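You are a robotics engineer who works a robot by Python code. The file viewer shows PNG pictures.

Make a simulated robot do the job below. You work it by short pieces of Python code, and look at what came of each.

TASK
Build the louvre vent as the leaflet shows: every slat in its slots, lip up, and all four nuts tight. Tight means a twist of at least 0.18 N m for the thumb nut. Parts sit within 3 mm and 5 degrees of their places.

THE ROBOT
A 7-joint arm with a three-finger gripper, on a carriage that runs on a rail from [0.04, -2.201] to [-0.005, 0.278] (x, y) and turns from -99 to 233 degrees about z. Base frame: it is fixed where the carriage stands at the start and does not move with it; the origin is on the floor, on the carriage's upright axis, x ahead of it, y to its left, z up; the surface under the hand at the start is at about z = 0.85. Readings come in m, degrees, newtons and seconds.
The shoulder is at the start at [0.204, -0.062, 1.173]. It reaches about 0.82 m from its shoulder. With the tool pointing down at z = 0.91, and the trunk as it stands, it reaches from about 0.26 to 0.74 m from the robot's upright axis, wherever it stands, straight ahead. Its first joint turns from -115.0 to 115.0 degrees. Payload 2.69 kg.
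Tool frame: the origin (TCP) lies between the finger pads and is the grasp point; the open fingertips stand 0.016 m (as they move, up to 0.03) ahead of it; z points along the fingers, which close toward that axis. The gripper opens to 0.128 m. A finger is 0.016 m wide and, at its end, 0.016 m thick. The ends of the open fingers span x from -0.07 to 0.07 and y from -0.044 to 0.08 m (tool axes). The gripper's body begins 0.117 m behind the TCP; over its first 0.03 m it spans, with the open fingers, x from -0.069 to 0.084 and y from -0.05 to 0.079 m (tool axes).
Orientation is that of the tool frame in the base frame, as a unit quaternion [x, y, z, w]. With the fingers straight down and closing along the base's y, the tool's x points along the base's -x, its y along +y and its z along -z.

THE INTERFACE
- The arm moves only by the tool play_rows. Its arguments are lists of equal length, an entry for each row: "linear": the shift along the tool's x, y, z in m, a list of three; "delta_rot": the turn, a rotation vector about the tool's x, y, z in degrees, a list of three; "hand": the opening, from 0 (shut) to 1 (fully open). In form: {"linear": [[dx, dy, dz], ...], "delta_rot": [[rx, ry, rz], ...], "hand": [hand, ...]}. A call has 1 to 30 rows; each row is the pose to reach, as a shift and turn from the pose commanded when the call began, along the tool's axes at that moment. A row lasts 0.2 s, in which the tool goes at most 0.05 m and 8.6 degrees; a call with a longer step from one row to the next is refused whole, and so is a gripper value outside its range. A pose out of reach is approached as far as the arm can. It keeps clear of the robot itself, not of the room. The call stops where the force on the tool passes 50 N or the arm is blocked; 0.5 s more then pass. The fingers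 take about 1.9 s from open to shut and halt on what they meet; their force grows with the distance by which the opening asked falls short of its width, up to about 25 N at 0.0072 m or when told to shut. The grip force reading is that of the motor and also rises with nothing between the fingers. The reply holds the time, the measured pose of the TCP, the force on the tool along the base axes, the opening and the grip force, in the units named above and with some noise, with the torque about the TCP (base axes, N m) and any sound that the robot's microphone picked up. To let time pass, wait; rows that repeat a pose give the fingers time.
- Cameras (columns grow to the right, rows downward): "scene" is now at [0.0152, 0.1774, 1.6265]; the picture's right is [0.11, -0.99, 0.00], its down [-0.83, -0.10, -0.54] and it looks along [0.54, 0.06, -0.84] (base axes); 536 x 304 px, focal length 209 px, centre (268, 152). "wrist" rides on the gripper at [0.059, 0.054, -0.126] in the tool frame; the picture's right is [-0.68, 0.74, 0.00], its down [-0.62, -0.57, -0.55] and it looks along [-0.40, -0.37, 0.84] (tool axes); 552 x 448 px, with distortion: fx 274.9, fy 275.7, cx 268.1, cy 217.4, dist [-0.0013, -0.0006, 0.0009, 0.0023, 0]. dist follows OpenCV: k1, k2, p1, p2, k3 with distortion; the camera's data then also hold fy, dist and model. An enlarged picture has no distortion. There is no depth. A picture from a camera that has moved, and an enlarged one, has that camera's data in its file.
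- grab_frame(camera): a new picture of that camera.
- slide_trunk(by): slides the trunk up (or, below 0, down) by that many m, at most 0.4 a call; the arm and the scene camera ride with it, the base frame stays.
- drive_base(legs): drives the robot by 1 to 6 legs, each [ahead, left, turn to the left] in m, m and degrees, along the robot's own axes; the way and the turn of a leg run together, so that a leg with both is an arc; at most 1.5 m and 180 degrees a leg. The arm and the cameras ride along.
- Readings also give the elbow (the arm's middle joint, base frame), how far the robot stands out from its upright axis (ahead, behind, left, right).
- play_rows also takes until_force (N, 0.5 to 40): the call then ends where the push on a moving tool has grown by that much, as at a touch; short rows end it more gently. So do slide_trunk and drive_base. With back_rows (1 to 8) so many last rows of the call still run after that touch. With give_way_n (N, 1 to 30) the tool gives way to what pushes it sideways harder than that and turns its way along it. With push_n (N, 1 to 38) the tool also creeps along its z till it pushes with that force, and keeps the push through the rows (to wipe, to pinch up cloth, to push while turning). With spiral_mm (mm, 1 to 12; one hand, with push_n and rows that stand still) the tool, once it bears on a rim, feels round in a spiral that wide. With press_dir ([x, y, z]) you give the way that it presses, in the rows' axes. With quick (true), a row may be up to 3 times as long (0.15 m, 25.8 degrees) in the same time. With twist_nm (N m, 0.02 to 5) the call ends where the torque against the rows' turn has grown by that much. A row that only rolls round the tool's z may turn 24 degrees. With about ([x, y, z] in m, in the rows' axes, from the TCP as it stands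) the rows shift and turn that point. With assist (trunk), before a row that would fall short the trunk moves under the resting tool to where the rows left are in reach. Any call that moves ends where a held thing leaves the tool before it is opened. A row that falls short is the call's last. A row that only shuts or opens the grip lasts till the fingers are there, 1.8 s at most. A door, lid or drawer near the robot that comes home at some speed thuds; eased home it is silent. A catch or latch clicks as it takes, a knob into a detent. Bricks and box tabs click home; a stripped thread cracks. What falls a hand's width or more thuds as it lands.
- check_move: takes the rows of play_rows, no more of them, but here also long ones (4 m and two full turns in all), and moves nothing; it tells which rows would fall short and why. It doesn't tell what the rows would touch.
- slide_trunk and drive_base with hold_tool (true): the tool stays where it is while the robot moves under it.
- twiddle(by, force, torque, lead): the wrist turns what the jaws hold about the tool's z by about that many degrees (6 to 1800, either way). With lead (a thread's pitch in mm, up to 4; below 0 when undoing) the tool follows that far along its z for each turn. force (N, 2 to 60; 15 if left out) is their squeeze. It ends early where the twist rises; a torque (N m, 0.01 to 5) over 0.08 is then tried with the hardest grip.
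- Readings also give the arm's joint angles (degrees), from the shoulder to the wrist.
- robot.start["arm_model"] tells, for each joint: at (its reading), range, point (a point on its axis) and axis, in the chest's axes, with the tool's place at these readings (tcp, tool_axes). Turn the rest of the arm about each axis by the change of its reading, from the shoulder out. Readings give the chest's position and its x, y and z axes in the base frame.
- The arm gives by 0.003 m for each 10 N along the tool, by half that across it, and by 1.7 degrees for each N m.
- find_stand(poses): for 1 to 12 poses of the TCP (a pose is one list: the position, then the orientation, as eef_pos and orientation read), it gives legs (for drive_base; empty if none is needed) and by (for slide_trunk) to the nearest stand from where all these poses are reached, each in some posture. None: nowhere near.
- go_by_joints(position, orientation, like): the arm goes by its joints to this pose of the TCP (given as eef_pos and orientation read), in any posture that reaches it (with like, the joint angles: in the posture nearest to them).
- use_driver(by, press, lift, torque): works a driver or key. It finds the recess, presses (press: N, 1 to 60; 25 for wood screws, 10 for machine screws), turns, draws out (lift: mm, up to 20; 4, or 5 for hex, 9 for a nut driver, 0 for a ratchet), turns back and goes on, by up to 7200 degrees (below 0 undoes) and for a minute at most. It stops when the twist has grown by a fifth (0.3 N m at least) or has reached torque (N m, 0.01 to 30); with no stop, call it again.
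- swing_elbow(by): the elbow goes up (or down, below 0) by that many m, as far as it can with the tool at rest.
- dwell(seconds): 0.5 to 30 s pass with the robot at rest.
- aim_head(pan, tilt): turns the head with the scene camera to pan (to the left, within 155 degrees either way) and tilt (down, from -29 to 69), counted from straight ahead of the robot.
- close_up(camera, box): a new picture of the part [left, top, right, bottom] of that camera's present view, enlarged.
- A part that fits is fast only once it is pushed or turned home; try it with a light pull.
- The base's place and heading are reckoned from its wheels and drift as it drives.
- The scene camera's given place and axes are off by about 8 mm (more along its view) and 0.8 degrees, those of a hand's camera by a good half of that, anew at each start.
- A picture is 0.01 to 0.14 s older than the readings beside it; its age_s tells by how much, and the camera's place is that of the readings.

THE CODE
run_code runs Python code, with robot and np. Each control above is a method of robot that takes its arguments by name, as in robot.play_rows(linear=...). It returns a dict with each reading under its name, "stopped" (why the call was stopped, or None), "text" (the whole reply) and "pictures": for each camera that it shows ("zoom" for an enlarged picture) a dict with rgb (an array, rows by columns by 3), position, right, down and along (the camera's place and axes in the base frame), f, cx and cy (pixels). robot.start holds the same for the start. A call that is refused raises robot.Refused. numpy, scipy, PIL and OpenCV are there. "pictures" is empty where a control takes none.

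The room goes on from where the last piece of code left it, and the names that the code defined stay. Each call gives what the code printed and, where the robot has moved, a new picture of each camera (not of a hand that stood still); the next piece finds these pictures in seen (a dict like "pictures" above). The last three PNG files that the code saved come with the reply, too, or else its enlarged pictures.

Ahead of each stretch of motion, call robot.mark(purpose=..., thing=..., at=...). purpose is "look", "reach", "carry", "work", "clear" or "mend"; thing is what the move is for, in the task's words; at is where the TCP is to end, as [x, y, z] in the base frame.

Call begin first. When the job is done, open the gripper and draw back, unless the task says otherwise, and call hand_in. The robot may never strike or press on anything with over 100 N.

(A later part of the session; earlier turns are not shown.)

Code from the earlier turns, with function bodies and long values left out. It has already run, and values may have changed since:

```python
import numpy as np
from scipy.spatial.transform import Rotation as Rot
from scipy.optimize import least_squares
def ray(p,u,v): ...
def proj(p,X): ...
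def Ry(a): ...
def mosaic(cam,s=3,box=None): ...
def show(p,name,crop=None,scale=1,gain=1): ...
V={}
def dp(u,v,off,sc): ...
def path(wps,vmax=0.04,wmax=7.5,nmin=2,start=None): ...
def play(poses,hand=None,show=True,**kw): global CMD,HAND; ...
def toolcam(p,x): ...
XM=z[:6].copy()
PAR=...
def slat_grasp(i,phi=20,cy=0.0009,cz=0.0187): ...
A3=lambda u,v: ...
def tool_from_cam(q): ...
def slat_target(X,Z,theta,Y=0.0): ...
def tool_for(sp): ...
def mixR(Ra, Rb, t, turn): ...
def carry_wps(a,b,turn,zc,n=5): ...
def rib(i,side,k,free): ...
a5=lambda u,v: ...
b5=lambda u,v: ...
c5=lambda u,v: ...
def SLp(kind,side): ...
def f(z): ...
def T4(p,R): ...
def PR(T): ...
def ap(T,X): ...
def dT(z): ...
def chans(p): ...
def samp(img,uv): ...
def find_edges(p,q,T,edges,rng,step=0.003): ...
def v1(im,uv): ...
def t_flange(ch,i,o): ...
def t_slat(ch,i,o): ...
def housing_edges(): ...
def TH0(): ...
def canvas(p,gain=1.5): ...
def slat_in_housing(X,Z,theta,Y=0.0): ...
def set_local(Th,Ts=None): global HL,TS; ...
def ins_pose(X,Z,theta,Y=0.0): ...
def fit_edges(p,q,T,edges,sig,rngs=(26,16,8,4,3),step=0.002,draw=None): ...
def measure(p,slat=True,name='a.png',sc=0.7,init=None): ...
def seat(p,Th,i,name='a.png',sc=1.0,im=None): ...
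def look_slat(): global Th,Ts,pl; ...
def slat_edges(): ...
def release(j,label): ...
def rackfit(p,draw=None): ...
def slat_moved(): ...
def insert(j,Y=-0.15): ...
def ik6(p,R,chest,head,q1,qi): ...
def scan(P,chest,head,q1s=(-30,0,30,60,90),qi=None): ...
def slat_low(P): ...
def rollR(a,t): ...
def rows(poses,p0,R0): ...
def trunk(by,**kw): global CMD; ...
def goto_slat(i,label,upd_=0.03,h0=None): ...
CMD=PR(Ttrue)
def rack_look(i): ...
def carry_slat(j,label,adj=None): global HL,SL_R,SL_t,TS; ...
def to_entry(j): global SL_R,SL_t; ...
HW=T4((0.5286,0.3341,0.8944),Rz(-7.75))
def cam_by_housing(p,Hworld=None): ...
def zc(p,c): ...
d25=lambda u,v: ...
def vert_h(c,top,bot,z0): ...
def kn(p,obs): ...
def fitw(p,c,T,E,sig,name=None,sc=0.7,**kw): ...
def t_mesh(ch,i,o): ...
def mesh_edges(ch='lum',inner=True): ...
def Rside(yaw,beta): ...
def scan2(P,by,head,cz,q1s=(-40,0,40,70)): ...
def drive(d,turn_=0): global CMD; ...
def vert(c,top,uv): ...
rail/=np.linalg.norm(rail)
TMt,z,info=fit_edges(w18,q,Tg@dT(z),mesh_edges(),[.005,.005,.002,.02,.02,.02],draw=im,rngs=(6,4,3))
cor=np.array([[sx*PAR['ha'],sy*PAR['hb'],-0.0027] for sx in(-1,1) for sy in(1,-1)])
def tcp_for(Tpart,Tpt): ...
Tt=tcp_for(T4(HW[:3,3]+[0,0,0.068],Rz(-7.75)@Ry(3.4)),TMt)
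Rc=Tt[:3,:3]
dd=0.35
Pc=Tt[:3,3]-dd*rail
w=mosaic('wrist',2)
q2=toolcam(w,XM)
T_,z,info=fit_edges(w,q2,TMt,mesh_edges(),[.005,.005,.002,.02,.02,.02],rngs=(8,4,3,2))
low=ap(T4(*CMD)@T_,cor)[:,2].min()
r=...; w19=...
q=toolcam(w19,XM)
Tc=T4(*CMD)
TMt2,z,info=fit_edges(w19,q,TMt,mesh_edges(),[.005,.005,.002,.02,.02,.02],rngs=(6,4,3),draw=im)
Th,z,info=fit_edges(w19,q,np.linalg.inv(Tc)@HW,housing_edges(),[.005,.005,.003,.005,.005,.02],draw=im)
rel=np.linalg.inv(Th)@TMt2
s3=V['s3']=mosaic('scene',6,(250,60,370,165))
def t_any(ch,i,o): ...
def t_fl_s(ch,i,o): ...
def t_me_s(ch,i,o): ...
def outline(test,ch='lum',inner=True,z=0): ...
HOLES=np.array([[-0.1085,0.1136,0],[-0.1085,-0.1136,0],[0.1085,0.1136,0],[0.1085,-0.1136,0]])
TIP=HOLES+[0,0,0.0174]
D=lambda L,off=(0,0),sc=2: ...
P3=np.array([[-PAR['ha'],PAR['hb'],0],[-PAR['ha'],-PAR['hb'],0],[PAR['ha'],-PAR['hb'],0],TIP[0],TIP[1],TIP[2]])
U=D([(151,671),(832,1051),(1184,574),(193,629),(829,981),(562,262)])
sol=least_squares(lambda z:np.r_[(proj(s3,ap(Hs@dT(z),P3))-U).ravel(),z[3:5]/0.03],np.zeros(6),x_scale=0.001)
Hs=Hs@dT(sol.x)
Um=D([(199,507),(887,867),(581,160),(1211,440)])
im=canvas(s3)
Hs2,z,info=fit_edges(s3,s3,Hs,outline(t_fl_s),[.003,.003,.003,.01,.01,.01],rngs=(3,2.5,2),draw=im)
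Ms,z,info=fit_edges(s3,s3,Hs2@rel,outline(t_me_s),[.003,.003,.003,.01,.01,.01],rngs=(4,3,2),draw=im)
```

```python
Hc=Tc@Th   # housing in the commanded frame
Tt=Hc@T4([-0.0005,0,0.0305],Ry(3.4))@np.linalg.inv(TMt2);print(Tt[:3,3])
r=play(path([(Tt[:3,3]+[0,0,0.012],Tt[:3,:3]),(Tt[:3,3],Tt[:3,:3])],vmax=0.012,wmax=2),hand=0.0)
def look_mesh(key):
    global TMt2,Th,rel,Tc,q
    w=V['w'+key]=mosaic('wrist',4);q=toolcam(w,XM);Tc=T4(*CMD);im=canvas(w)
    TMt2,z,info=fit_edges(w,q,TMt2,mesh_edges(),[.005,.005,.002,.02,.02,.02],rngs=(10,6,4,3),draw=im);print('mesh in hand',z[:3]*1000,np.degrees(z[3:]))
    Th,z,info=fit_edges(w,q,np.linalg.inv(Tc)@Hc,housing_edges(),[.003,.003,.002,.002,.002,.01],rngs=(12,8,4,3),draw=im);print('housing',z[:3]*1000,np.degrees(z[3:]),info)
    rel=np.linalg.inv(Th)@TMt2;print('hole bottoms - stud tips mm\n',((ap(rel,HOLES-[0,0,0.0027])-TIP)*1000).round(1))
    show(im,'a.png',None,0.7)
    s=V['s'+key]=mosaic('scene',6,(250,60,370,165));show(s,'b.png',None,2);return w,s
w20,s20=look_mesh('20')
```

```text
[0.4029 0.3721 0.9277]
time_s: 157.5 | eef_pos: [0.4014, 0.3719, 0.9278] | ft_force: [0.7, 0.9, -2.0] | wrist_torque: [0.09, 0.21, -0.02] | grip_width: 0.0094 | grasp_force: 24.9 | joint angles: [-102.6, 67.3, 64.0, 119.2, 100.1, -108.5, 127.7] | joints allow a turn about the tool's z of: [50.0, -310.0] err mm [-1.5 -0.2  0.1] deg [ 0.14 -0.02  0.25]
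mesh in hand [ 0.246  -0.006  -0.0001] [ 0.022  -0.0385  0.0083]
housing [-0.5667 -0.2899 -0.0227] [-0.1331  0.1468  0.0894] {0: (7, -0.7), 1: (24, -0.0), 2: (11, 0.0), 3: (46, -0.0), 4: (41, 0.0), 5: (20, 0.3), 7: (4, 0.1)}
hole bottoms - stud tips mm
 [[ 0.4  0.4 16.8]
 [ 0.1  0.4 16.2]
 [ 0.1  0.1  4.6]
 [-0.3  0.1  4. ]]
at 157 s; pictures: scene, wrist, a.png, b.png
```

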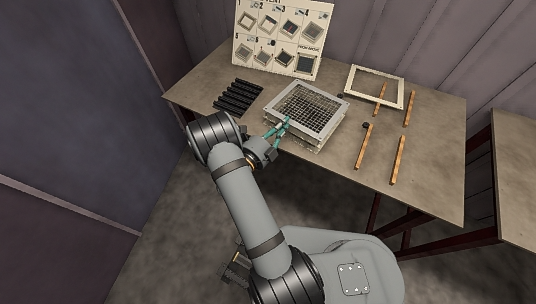

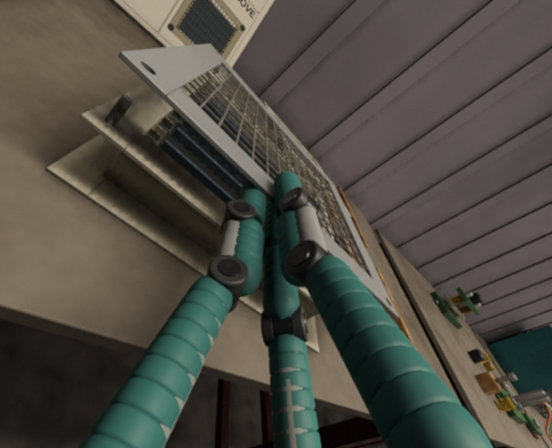

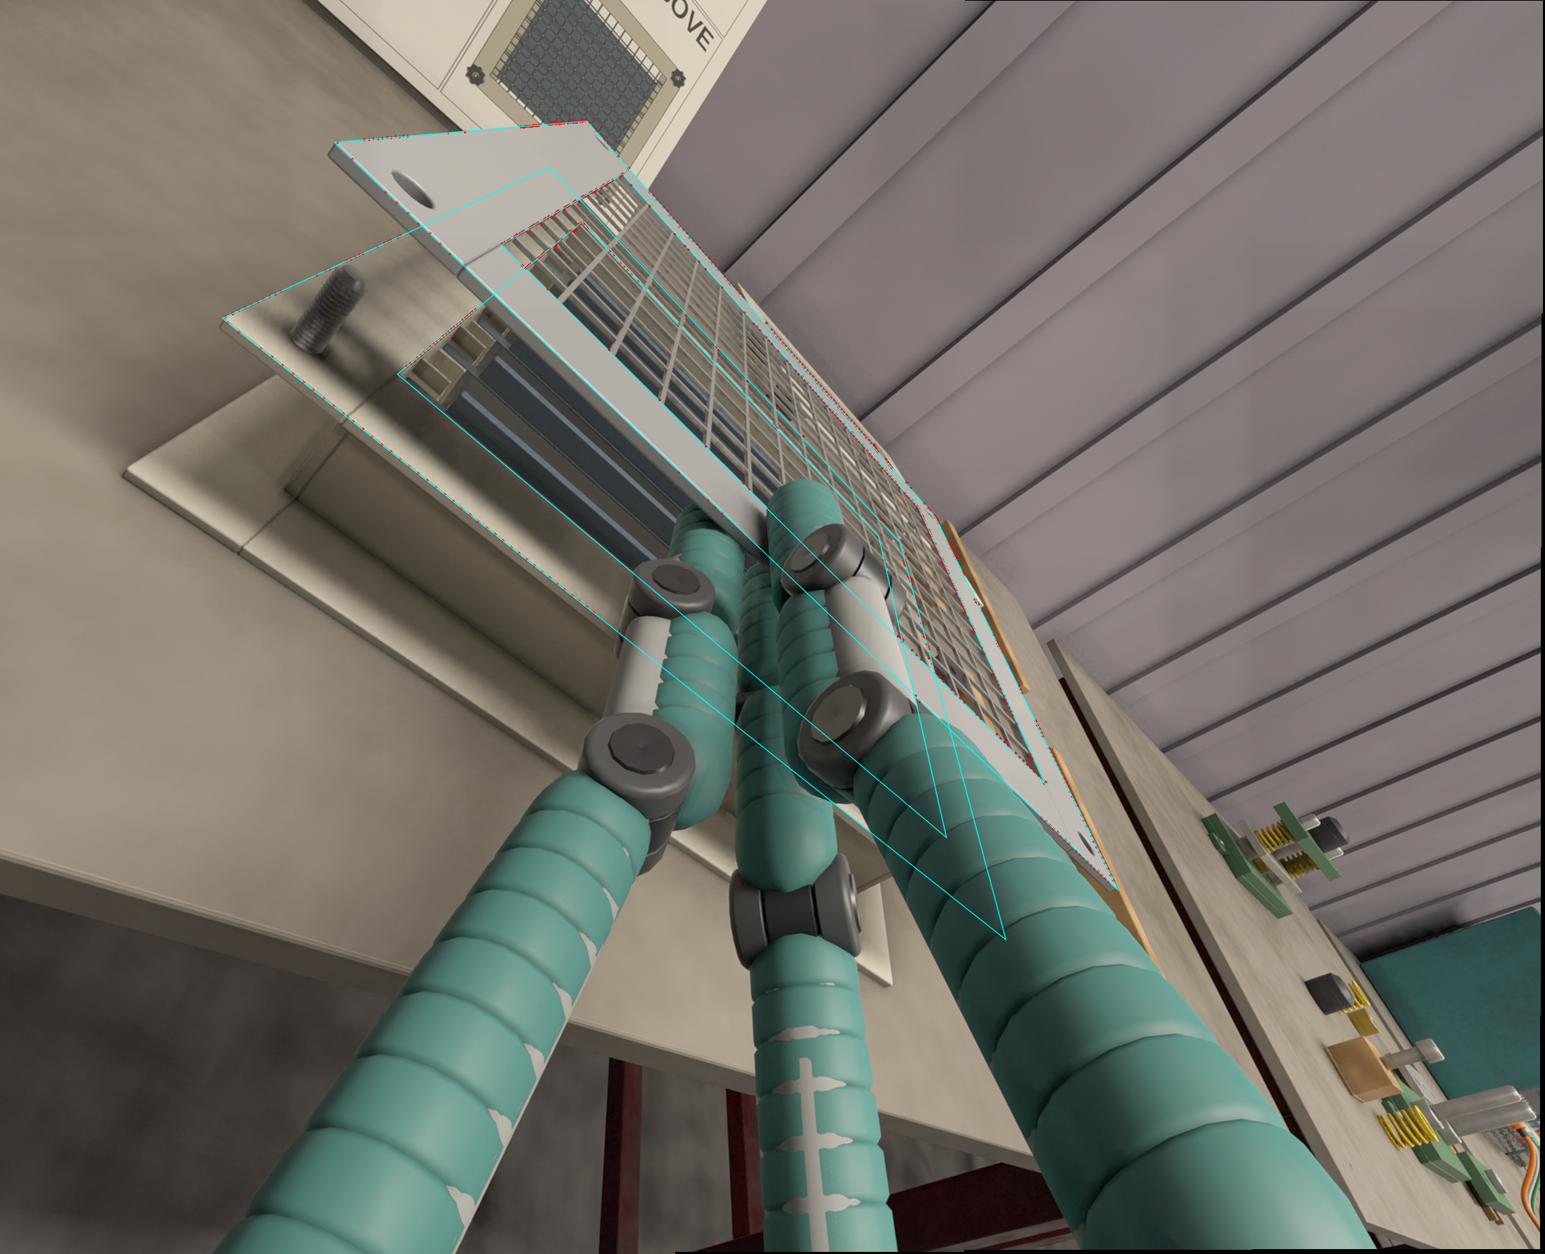

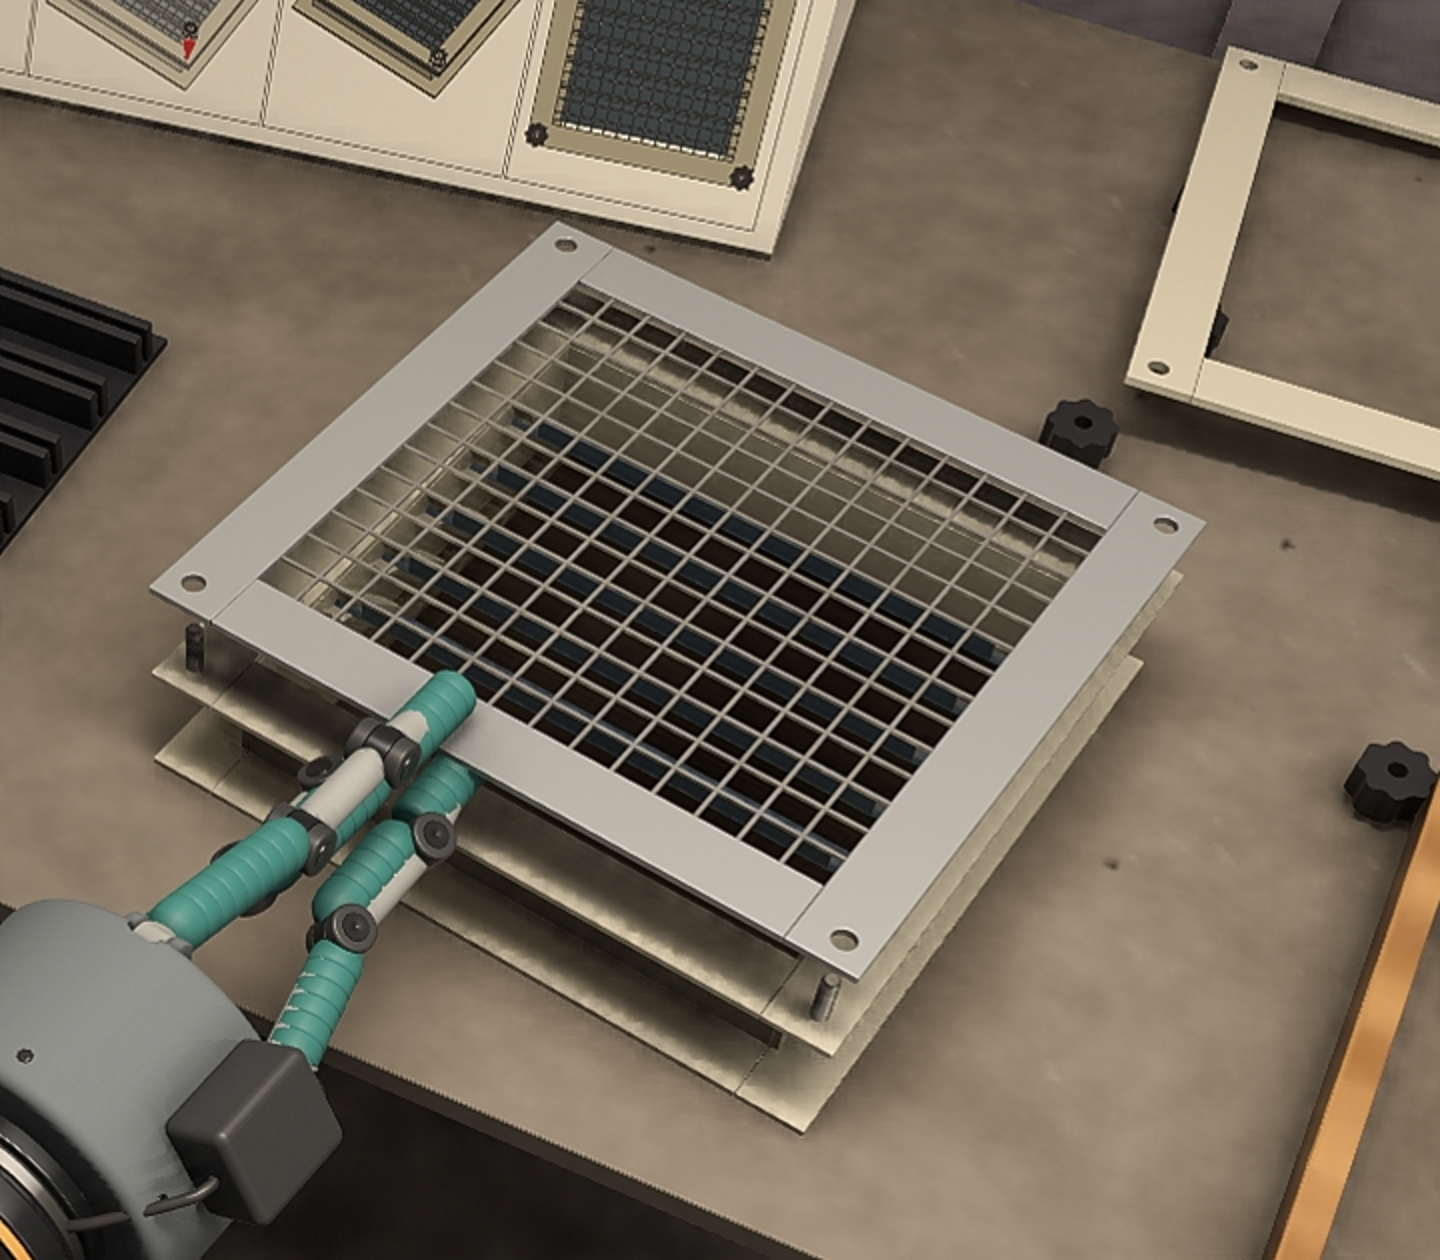

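```python
Um=D([(194,582),(844.5,939),(566,244),(1166,525)])
for HH in (Hs,Hs2):
    s_=dict(s20);[s_.__setitem__(k,s3[k]) for k in('position','right','down','along')]
    print((proj(s_,ap(HH@rel,HOLES))-Um).round(1).tolist())
    # xy offsets if the wrist heights are right
    out=[]
    for k in range(4):
        o,d=ray(s_,*Um[k]);Hi=np.linalg.inv(HH);o=ap(Hi,o);d=Hi[:3,:3]@d;zt=ap(rel,HOLES[k])[2]
        out.append((o+d*(zt-o[2])/d[2]-HOLES[k])[:2])
    print((np.array(out)*1000).round(1).tolist())
```

```text
[[-0.9, 0.1], [-0.2, -0.1], [-0.1, 0.3], [0.4, -0.4]]
[[0.9, 0.0], [0.2, 0.3], [0.5, 0.2], [-0.6, 0.2]]
[[-1.8, 0.3], [0.3, 0.8], [-0.8, -0.1], [0.8, -0.3]]
[[1.4, -0.3], [0.6, 0.8], [0.4, -0.4], [-0.7, 0.4]]
at 157 s; pictures: none, as the robot has not moved
```

```python
p0,R0=CMD
r=play([(p0-[0,0,d],R0) for d in(0.002,0.004,0.006,0.008,0.010)],hand=0.0,until_force=3)
w21,s21=look_mesh('21')
```

```text
time_s: 158.9 | eef_pos: [0.4009, 0.3731, 0.9173] | ft_force: [0.8, -0.2, -2.2] | wrist_torque: [0.05, 0.3, 0.02] | grip_width: 0.0094 | grasp_force: 24.5 | joint angles: [-102.7, 67.3, 66.2, 118.0, 100.4, -109.1, 128.7] | joints allow a turn about the tool's z of: [50.0, -310.0] err mm [-2.   1.  -0.4] deg [ 0.19 -0.09  0.19]
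mesh in hand [ 0.2038  0.0775 -0.1025] [-0.0497  0.0289 -0.0029]
housing [ 0.3668 -0.2305  0.2087] [-0.0235  0.1078  0.0513] {0: (4, 3.5), 1: (11, 0.1), 2: (3, 0.5), 3: (31, 0.1), 4: (28, -0.1), 5: (24, 0.5), 7: (13, 0.7)}
hole bottoms - stud tips mm
 [[-0.4  0.4  6.3]
 [-0.5  0.4  6.3]
 [-0.7  0.2 -6.2]
 [-0.9  0.2 -6.1]]
at 159 s; pictures: scene, wrist, a.png, b.png
```

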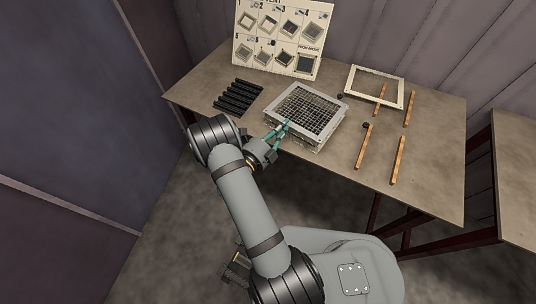

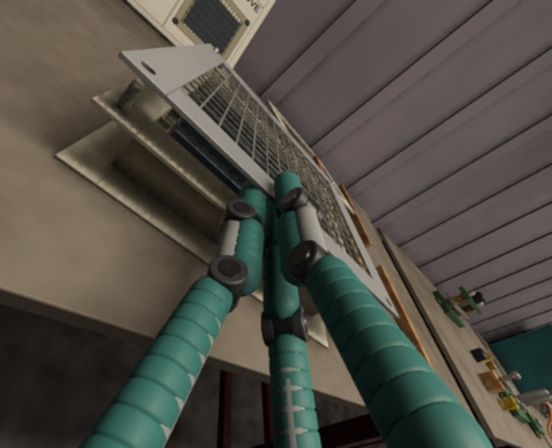

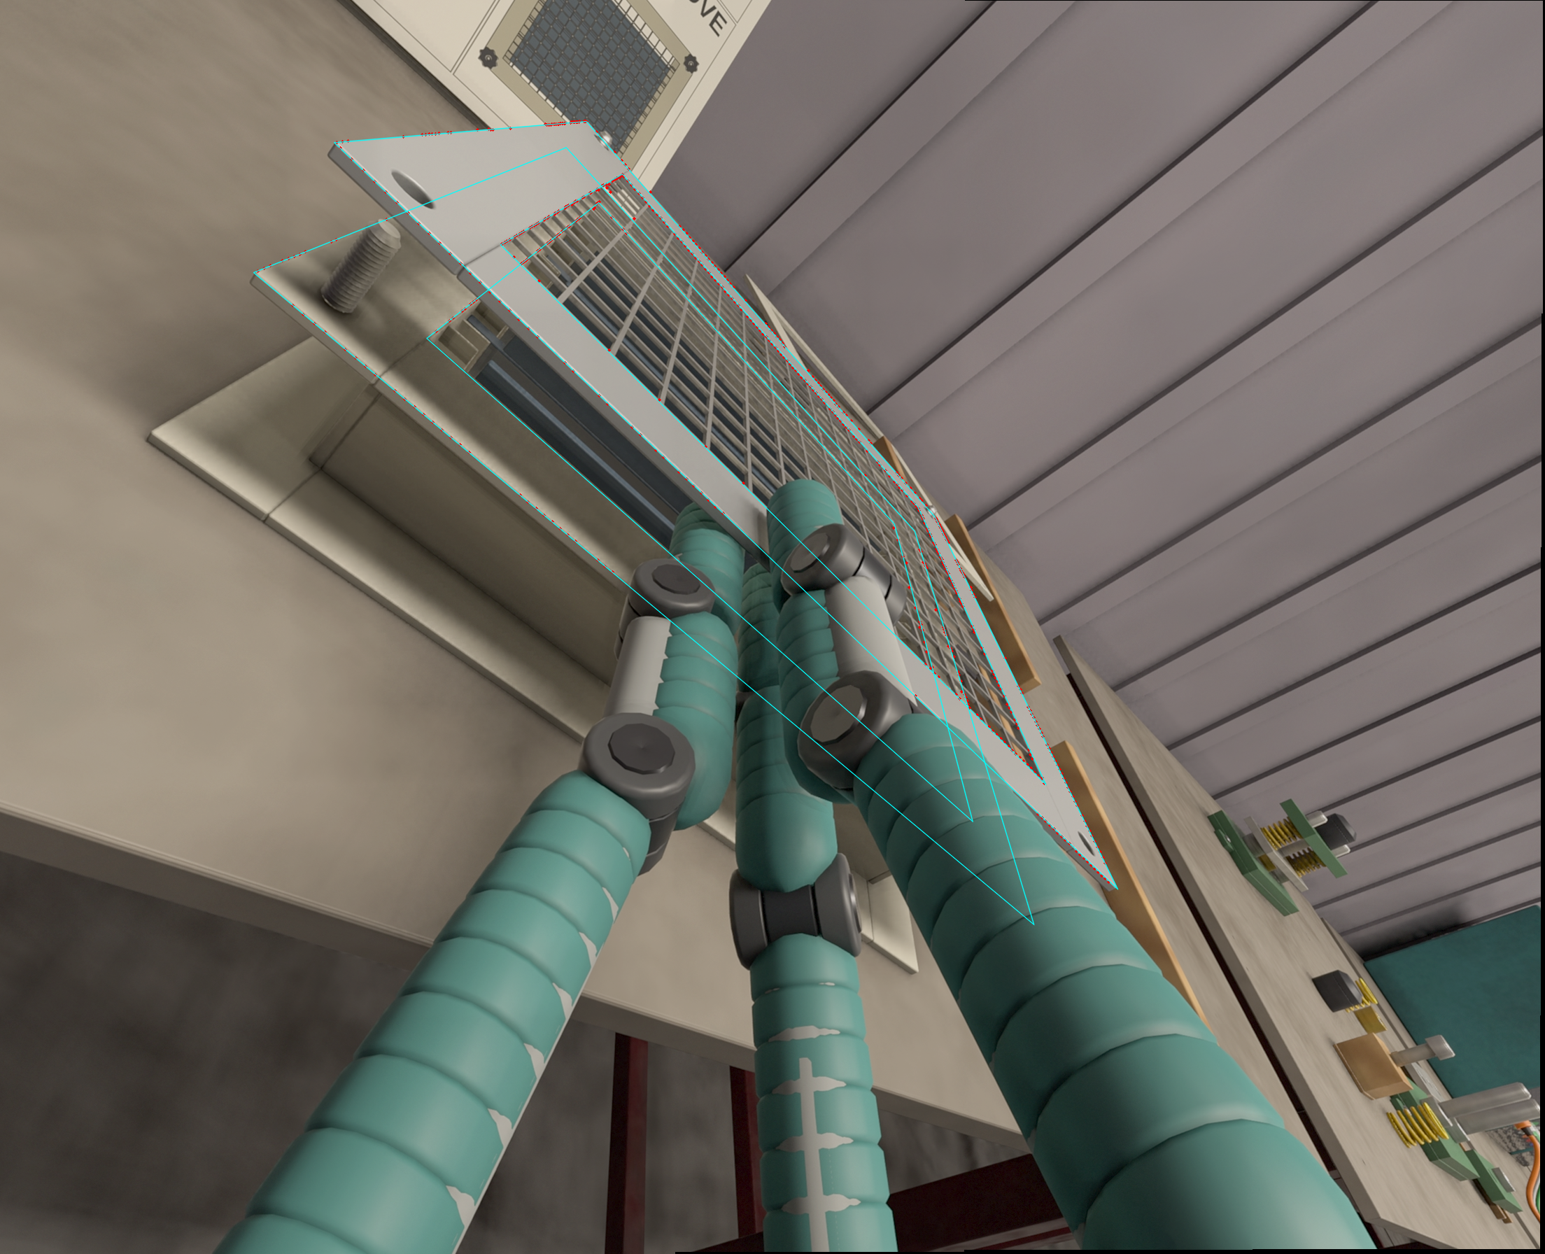

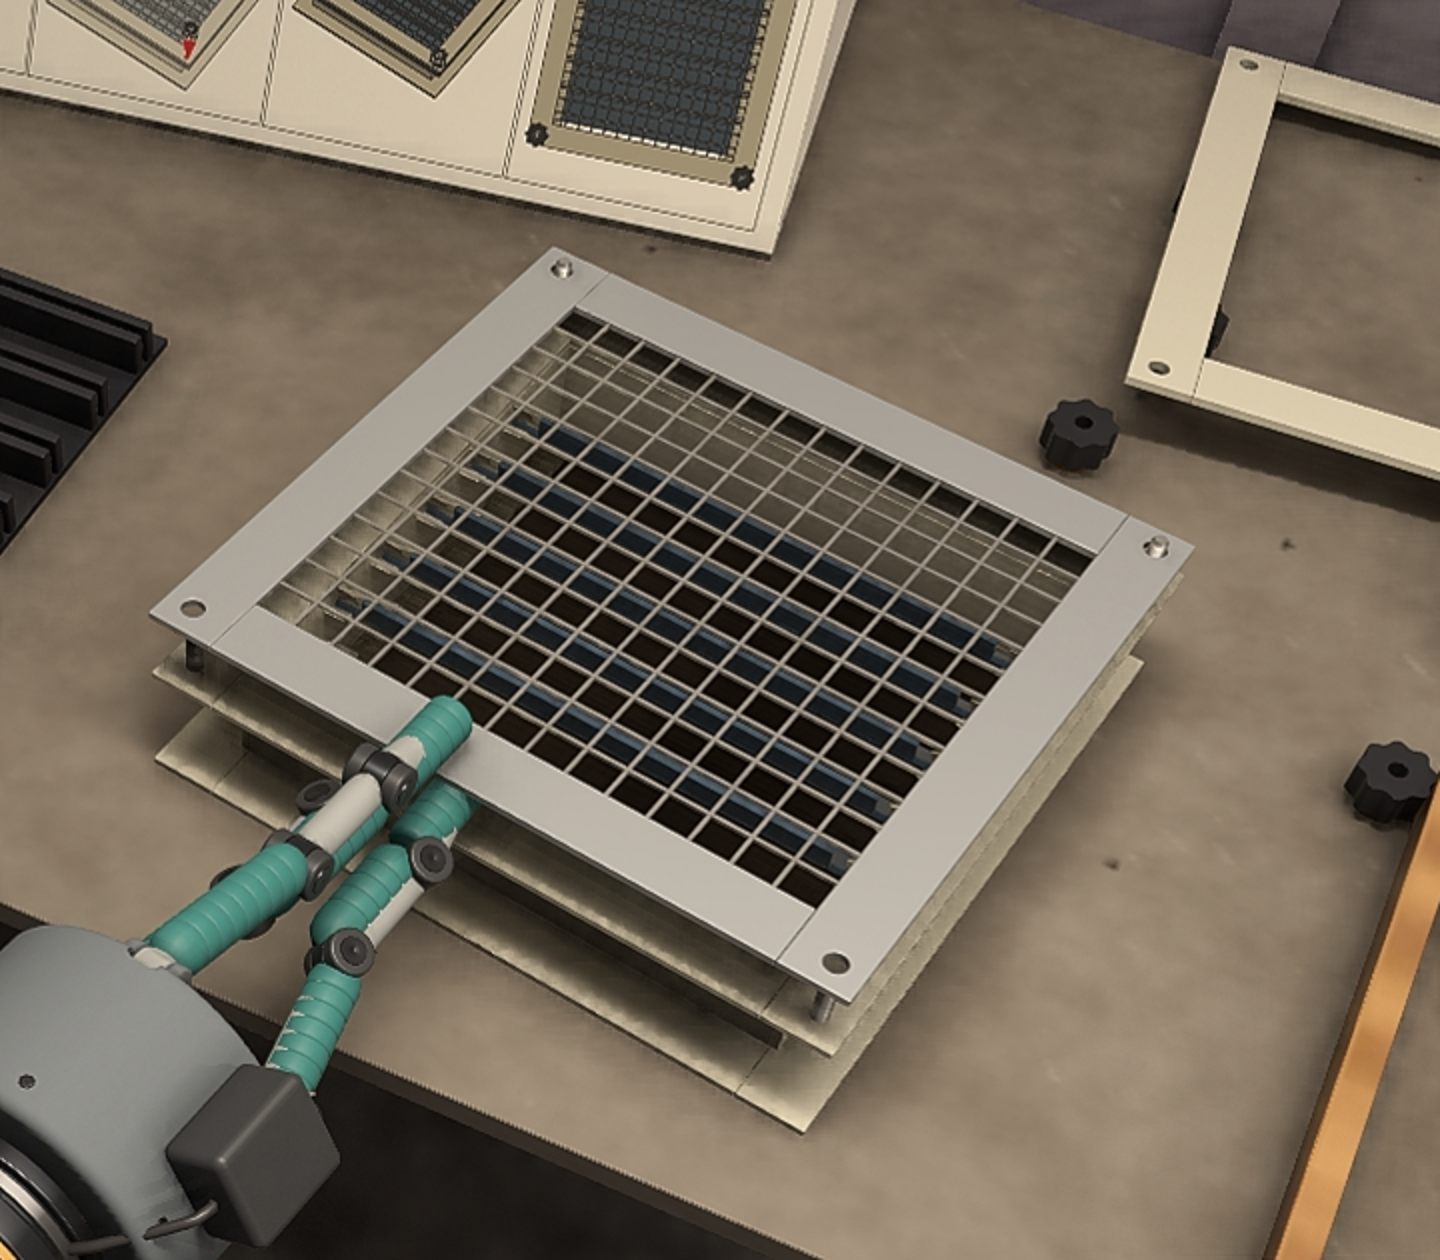

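```python
p0,R0=CMD;hx=Hc[:3,0];hy=Hc[:3,1]
piv=ap(T4(p0,R0),[0,0.003,0.021])
def tilt(p,R,ang,dz,dx=0):
    Rr=Rot.from_rotvec(hy*np.radians(ang)).as_matrix();return (piv+Rr@(p-piv)-[0,0,dz]+hx*dx,Rr@R)
r=play([tilt(p0,R0,0.3,0.002,0.0001),tilt(p0,R0,0.6,0.004,0.0003),tilt(p0,R0,0.9,0.0055,0.0004),tilt(p0,R0,1.0,0.0061,0.0004)],hand=0.0,until_force=3)
if r['stopped'] is None:
    robot.mark(purpose='clear',thing='mesh',at=(CMD[0]-hx*0.04).round(4).tolist())
    r=play([CMD],hand=0.105)
w22,s22=look_mesh('22')
```

```text
time_s: 160.1 | eef_pos: [0.4033, 0.3715, 0.9126] | ft_force: [0.2, 1.1, -1.7] | wrist_torque: [0.08, 0.28, -0.01] | grip_width: 0.0094 | grasp_force: 25.1 | joint angles: [-102.2, 67.0, 65.9, 118.4, 99.4, -107.6, 128.1] | joints allow a turn about the tool's z of: [50.0, -310.0] err mm [ 0.  -0.6  0.7] deg [0.2  0.12 0.24]
time_s: 160.7 | eef_pos: [0.4034, 0.3718, 0.9122] | ft_force: [-0.4, -0.7, -0.3] | mean force: [-0.27, -0.03, -1.47] | wrist_torque: [0.01, -0.01, 0.01] | grip_width: 0.0131 | grasp_force: 0.5 | joint angles: [-102.1, 66.9, 65.9, 118.4, 99.3, -107.4, 128.0] | joints allow a turn about the tool's z of: [50.0, -310.0] err mm [ 0.1 -0.3  0.3] deg [0.09 0.24 0.24]
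mesh in hand [ 0.5068 -0.3652 -0.5096] [-0.0202 -0.1857  0.0669]
housing [-0.8363 -0.1454  1.8599] [ 0.0744 -0.9328  0.0267] {0: (100, -0.2), 1: (17, 0.1), 2: (12, -0.9), 3: (25, 0.4), 4: (33, -0.0), 5: (13, -1.4), 7: (3, 3.0)}
hole bottoms - stud tips mm
 [[  1.8  -0.2  -0.7]
 [  2.   -0.2  -0.2]
 [  0.9  -0.  -20.1]
 [  1.1  -0.  -19.6]]
at 161 s; pictures: scene, wrist, a.png, b.png
```

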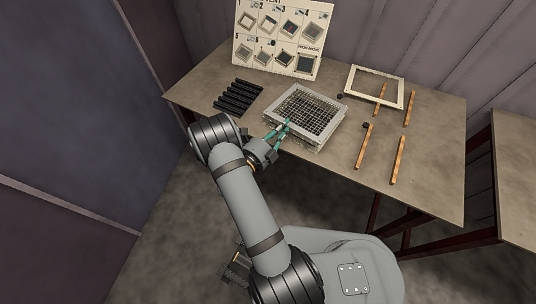

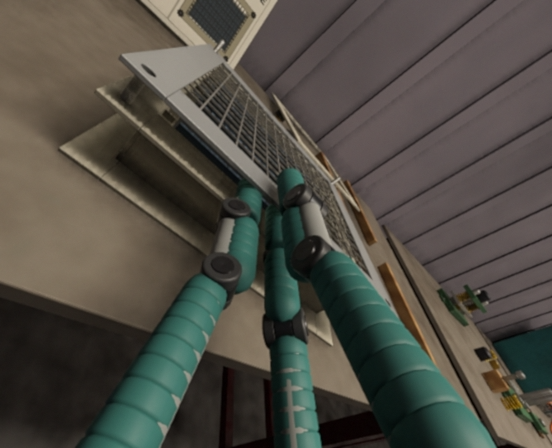

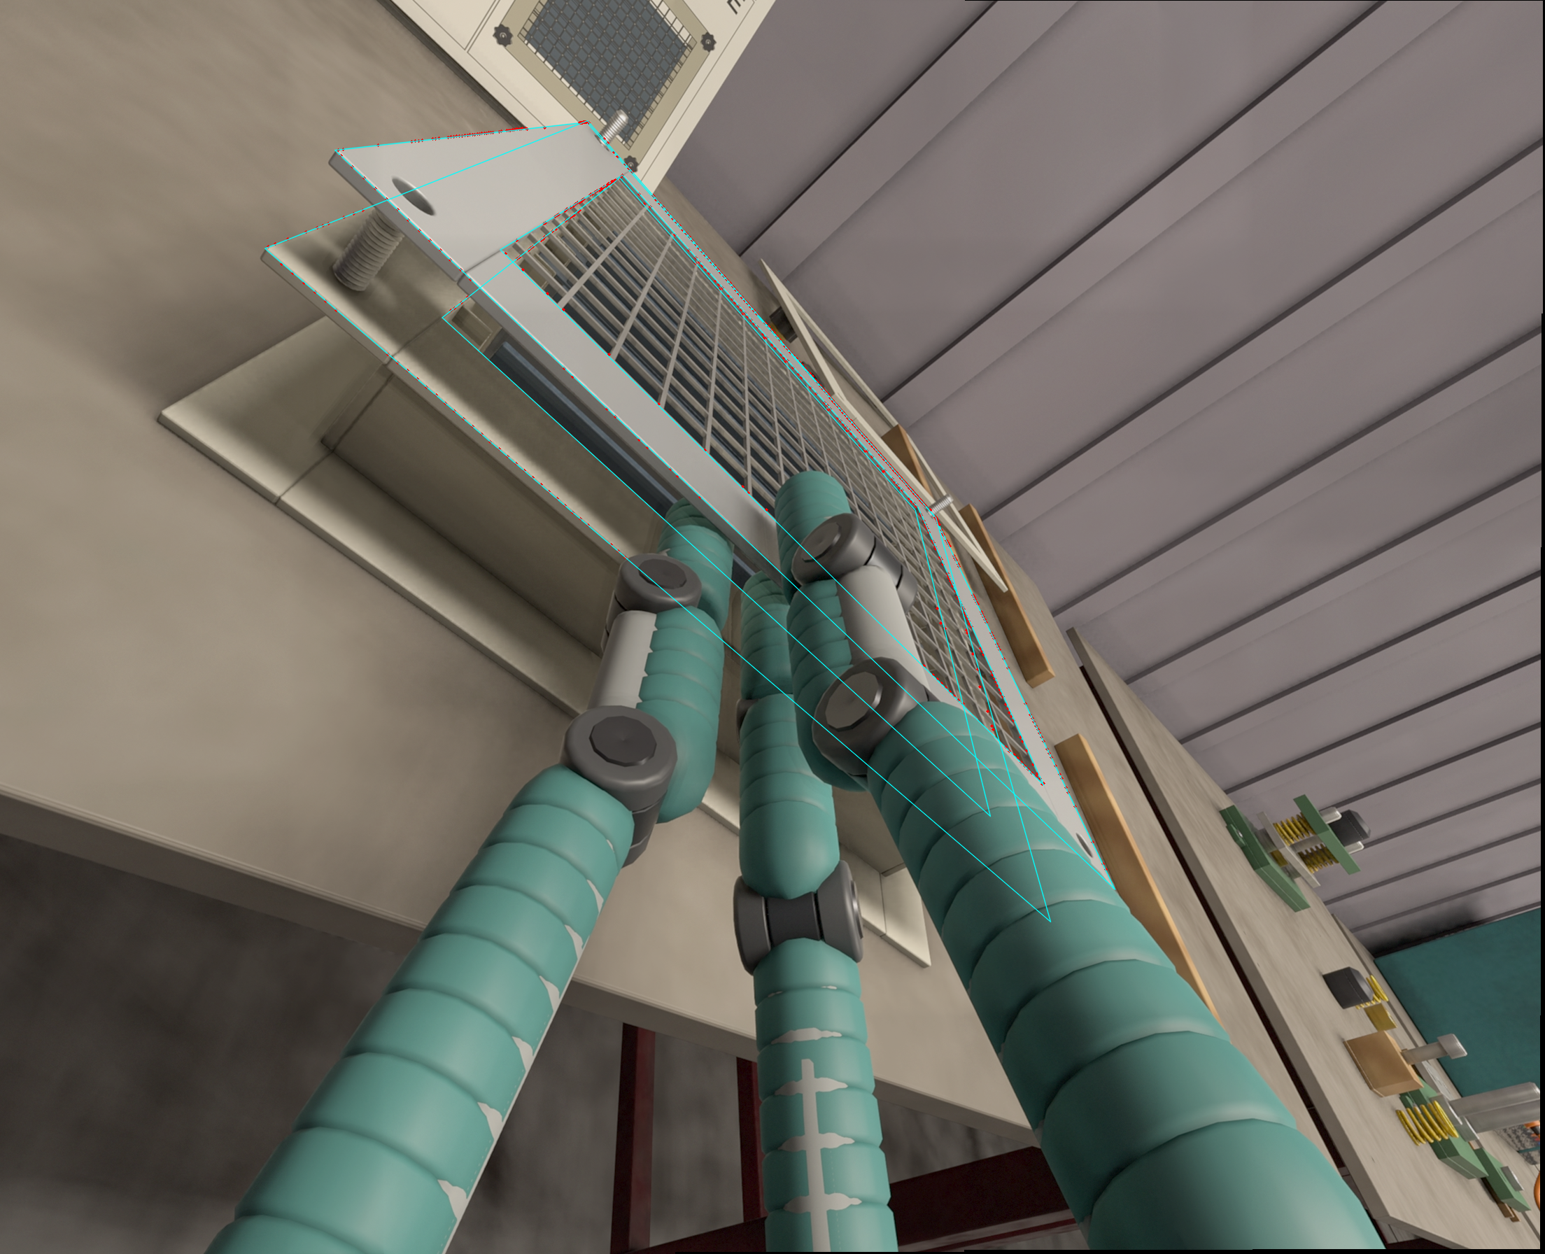

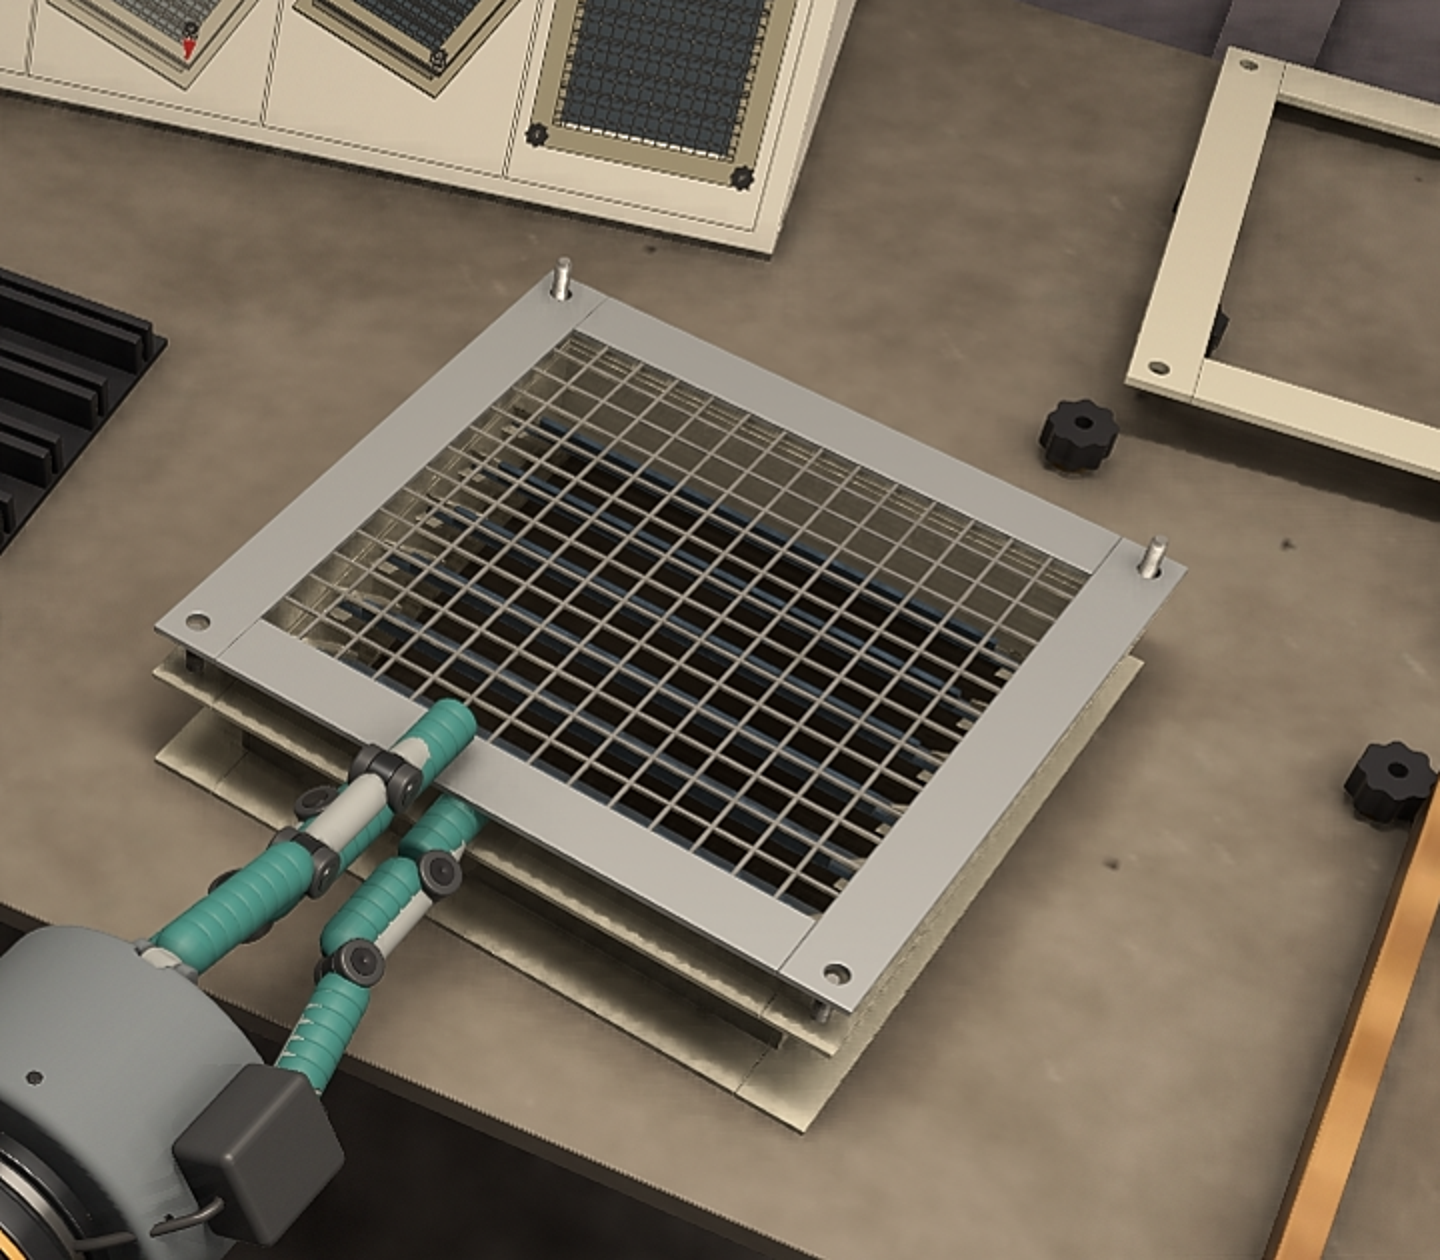

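```python
p0,R0=CMD
r=play([(p0-hx*d,R0) for d in(0.003,0.007,0.011,0.015,0.018,0.021,0.024,0.028,0.032)],hand=0.105,until_force=4.5)
print(r['text'])
s23=V['s23']=mosaic('scene',6,(250,60,430,165));show(s23,'b.png',None,1.5)
w23=V['w23']=mosaic('wrist',4);show(w23,'a.png',None,0.7)
```

```text
time_s: 162.9 | eef_pos: [0.3699, 0.3762, 0.913] | ft_force: [0.0, 0.9, 0.6] | wrist_torque: [0.02, 0.0, -0.02] | grip_width: 0.0131 | grasp_force: 0.1 | joint angles: [-106.1, 65.9, 65.9, 119.0, 104.3, -107.4, 128.7] | joints allow a turn about the tool's z of: [40.0, -310.0] err mm [-1.7 -0.2  1.1] deg [0.2  0.12 0.24]
time_s: 162.9
eef_pos: [0.3699, 0.3762, 0.913]
orientation: [0.547, 0.478, 0.451, 0.518]
ft_force: [0.0, 0.9, 0.6]
wrist_torque: [0.02, 0.0, -0.02]
grip_width: 0.0131
grasp_force: 0.1
joint angles: [-106.1, 65.9, 65.9, 119.0, 104.3, -107.4, 128.7]
elbow: [0.0869, 0.4018, 1.1643]
joints allow a turn about the tool's z of: [40.0, -310.0]
trunk travel left (down, up): [-0.696, 0.294]
robot x, y, heading: [0.0024, 0.0097, 22.2]
stands out: [0.517, 0.989, 0.49, 2.302]
chest position: [-0.0006, 0.0104, 1.0782]
chest axes: [[0.9257, 0.3783, 0.0], [-0.3783, 0.9257, 0.0], [0.0, 0.0, 1.0]]
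head pan, tilt: [6.5, 57.0]
at 163 s; pictures: scene, wrist, b.png, a.png
```

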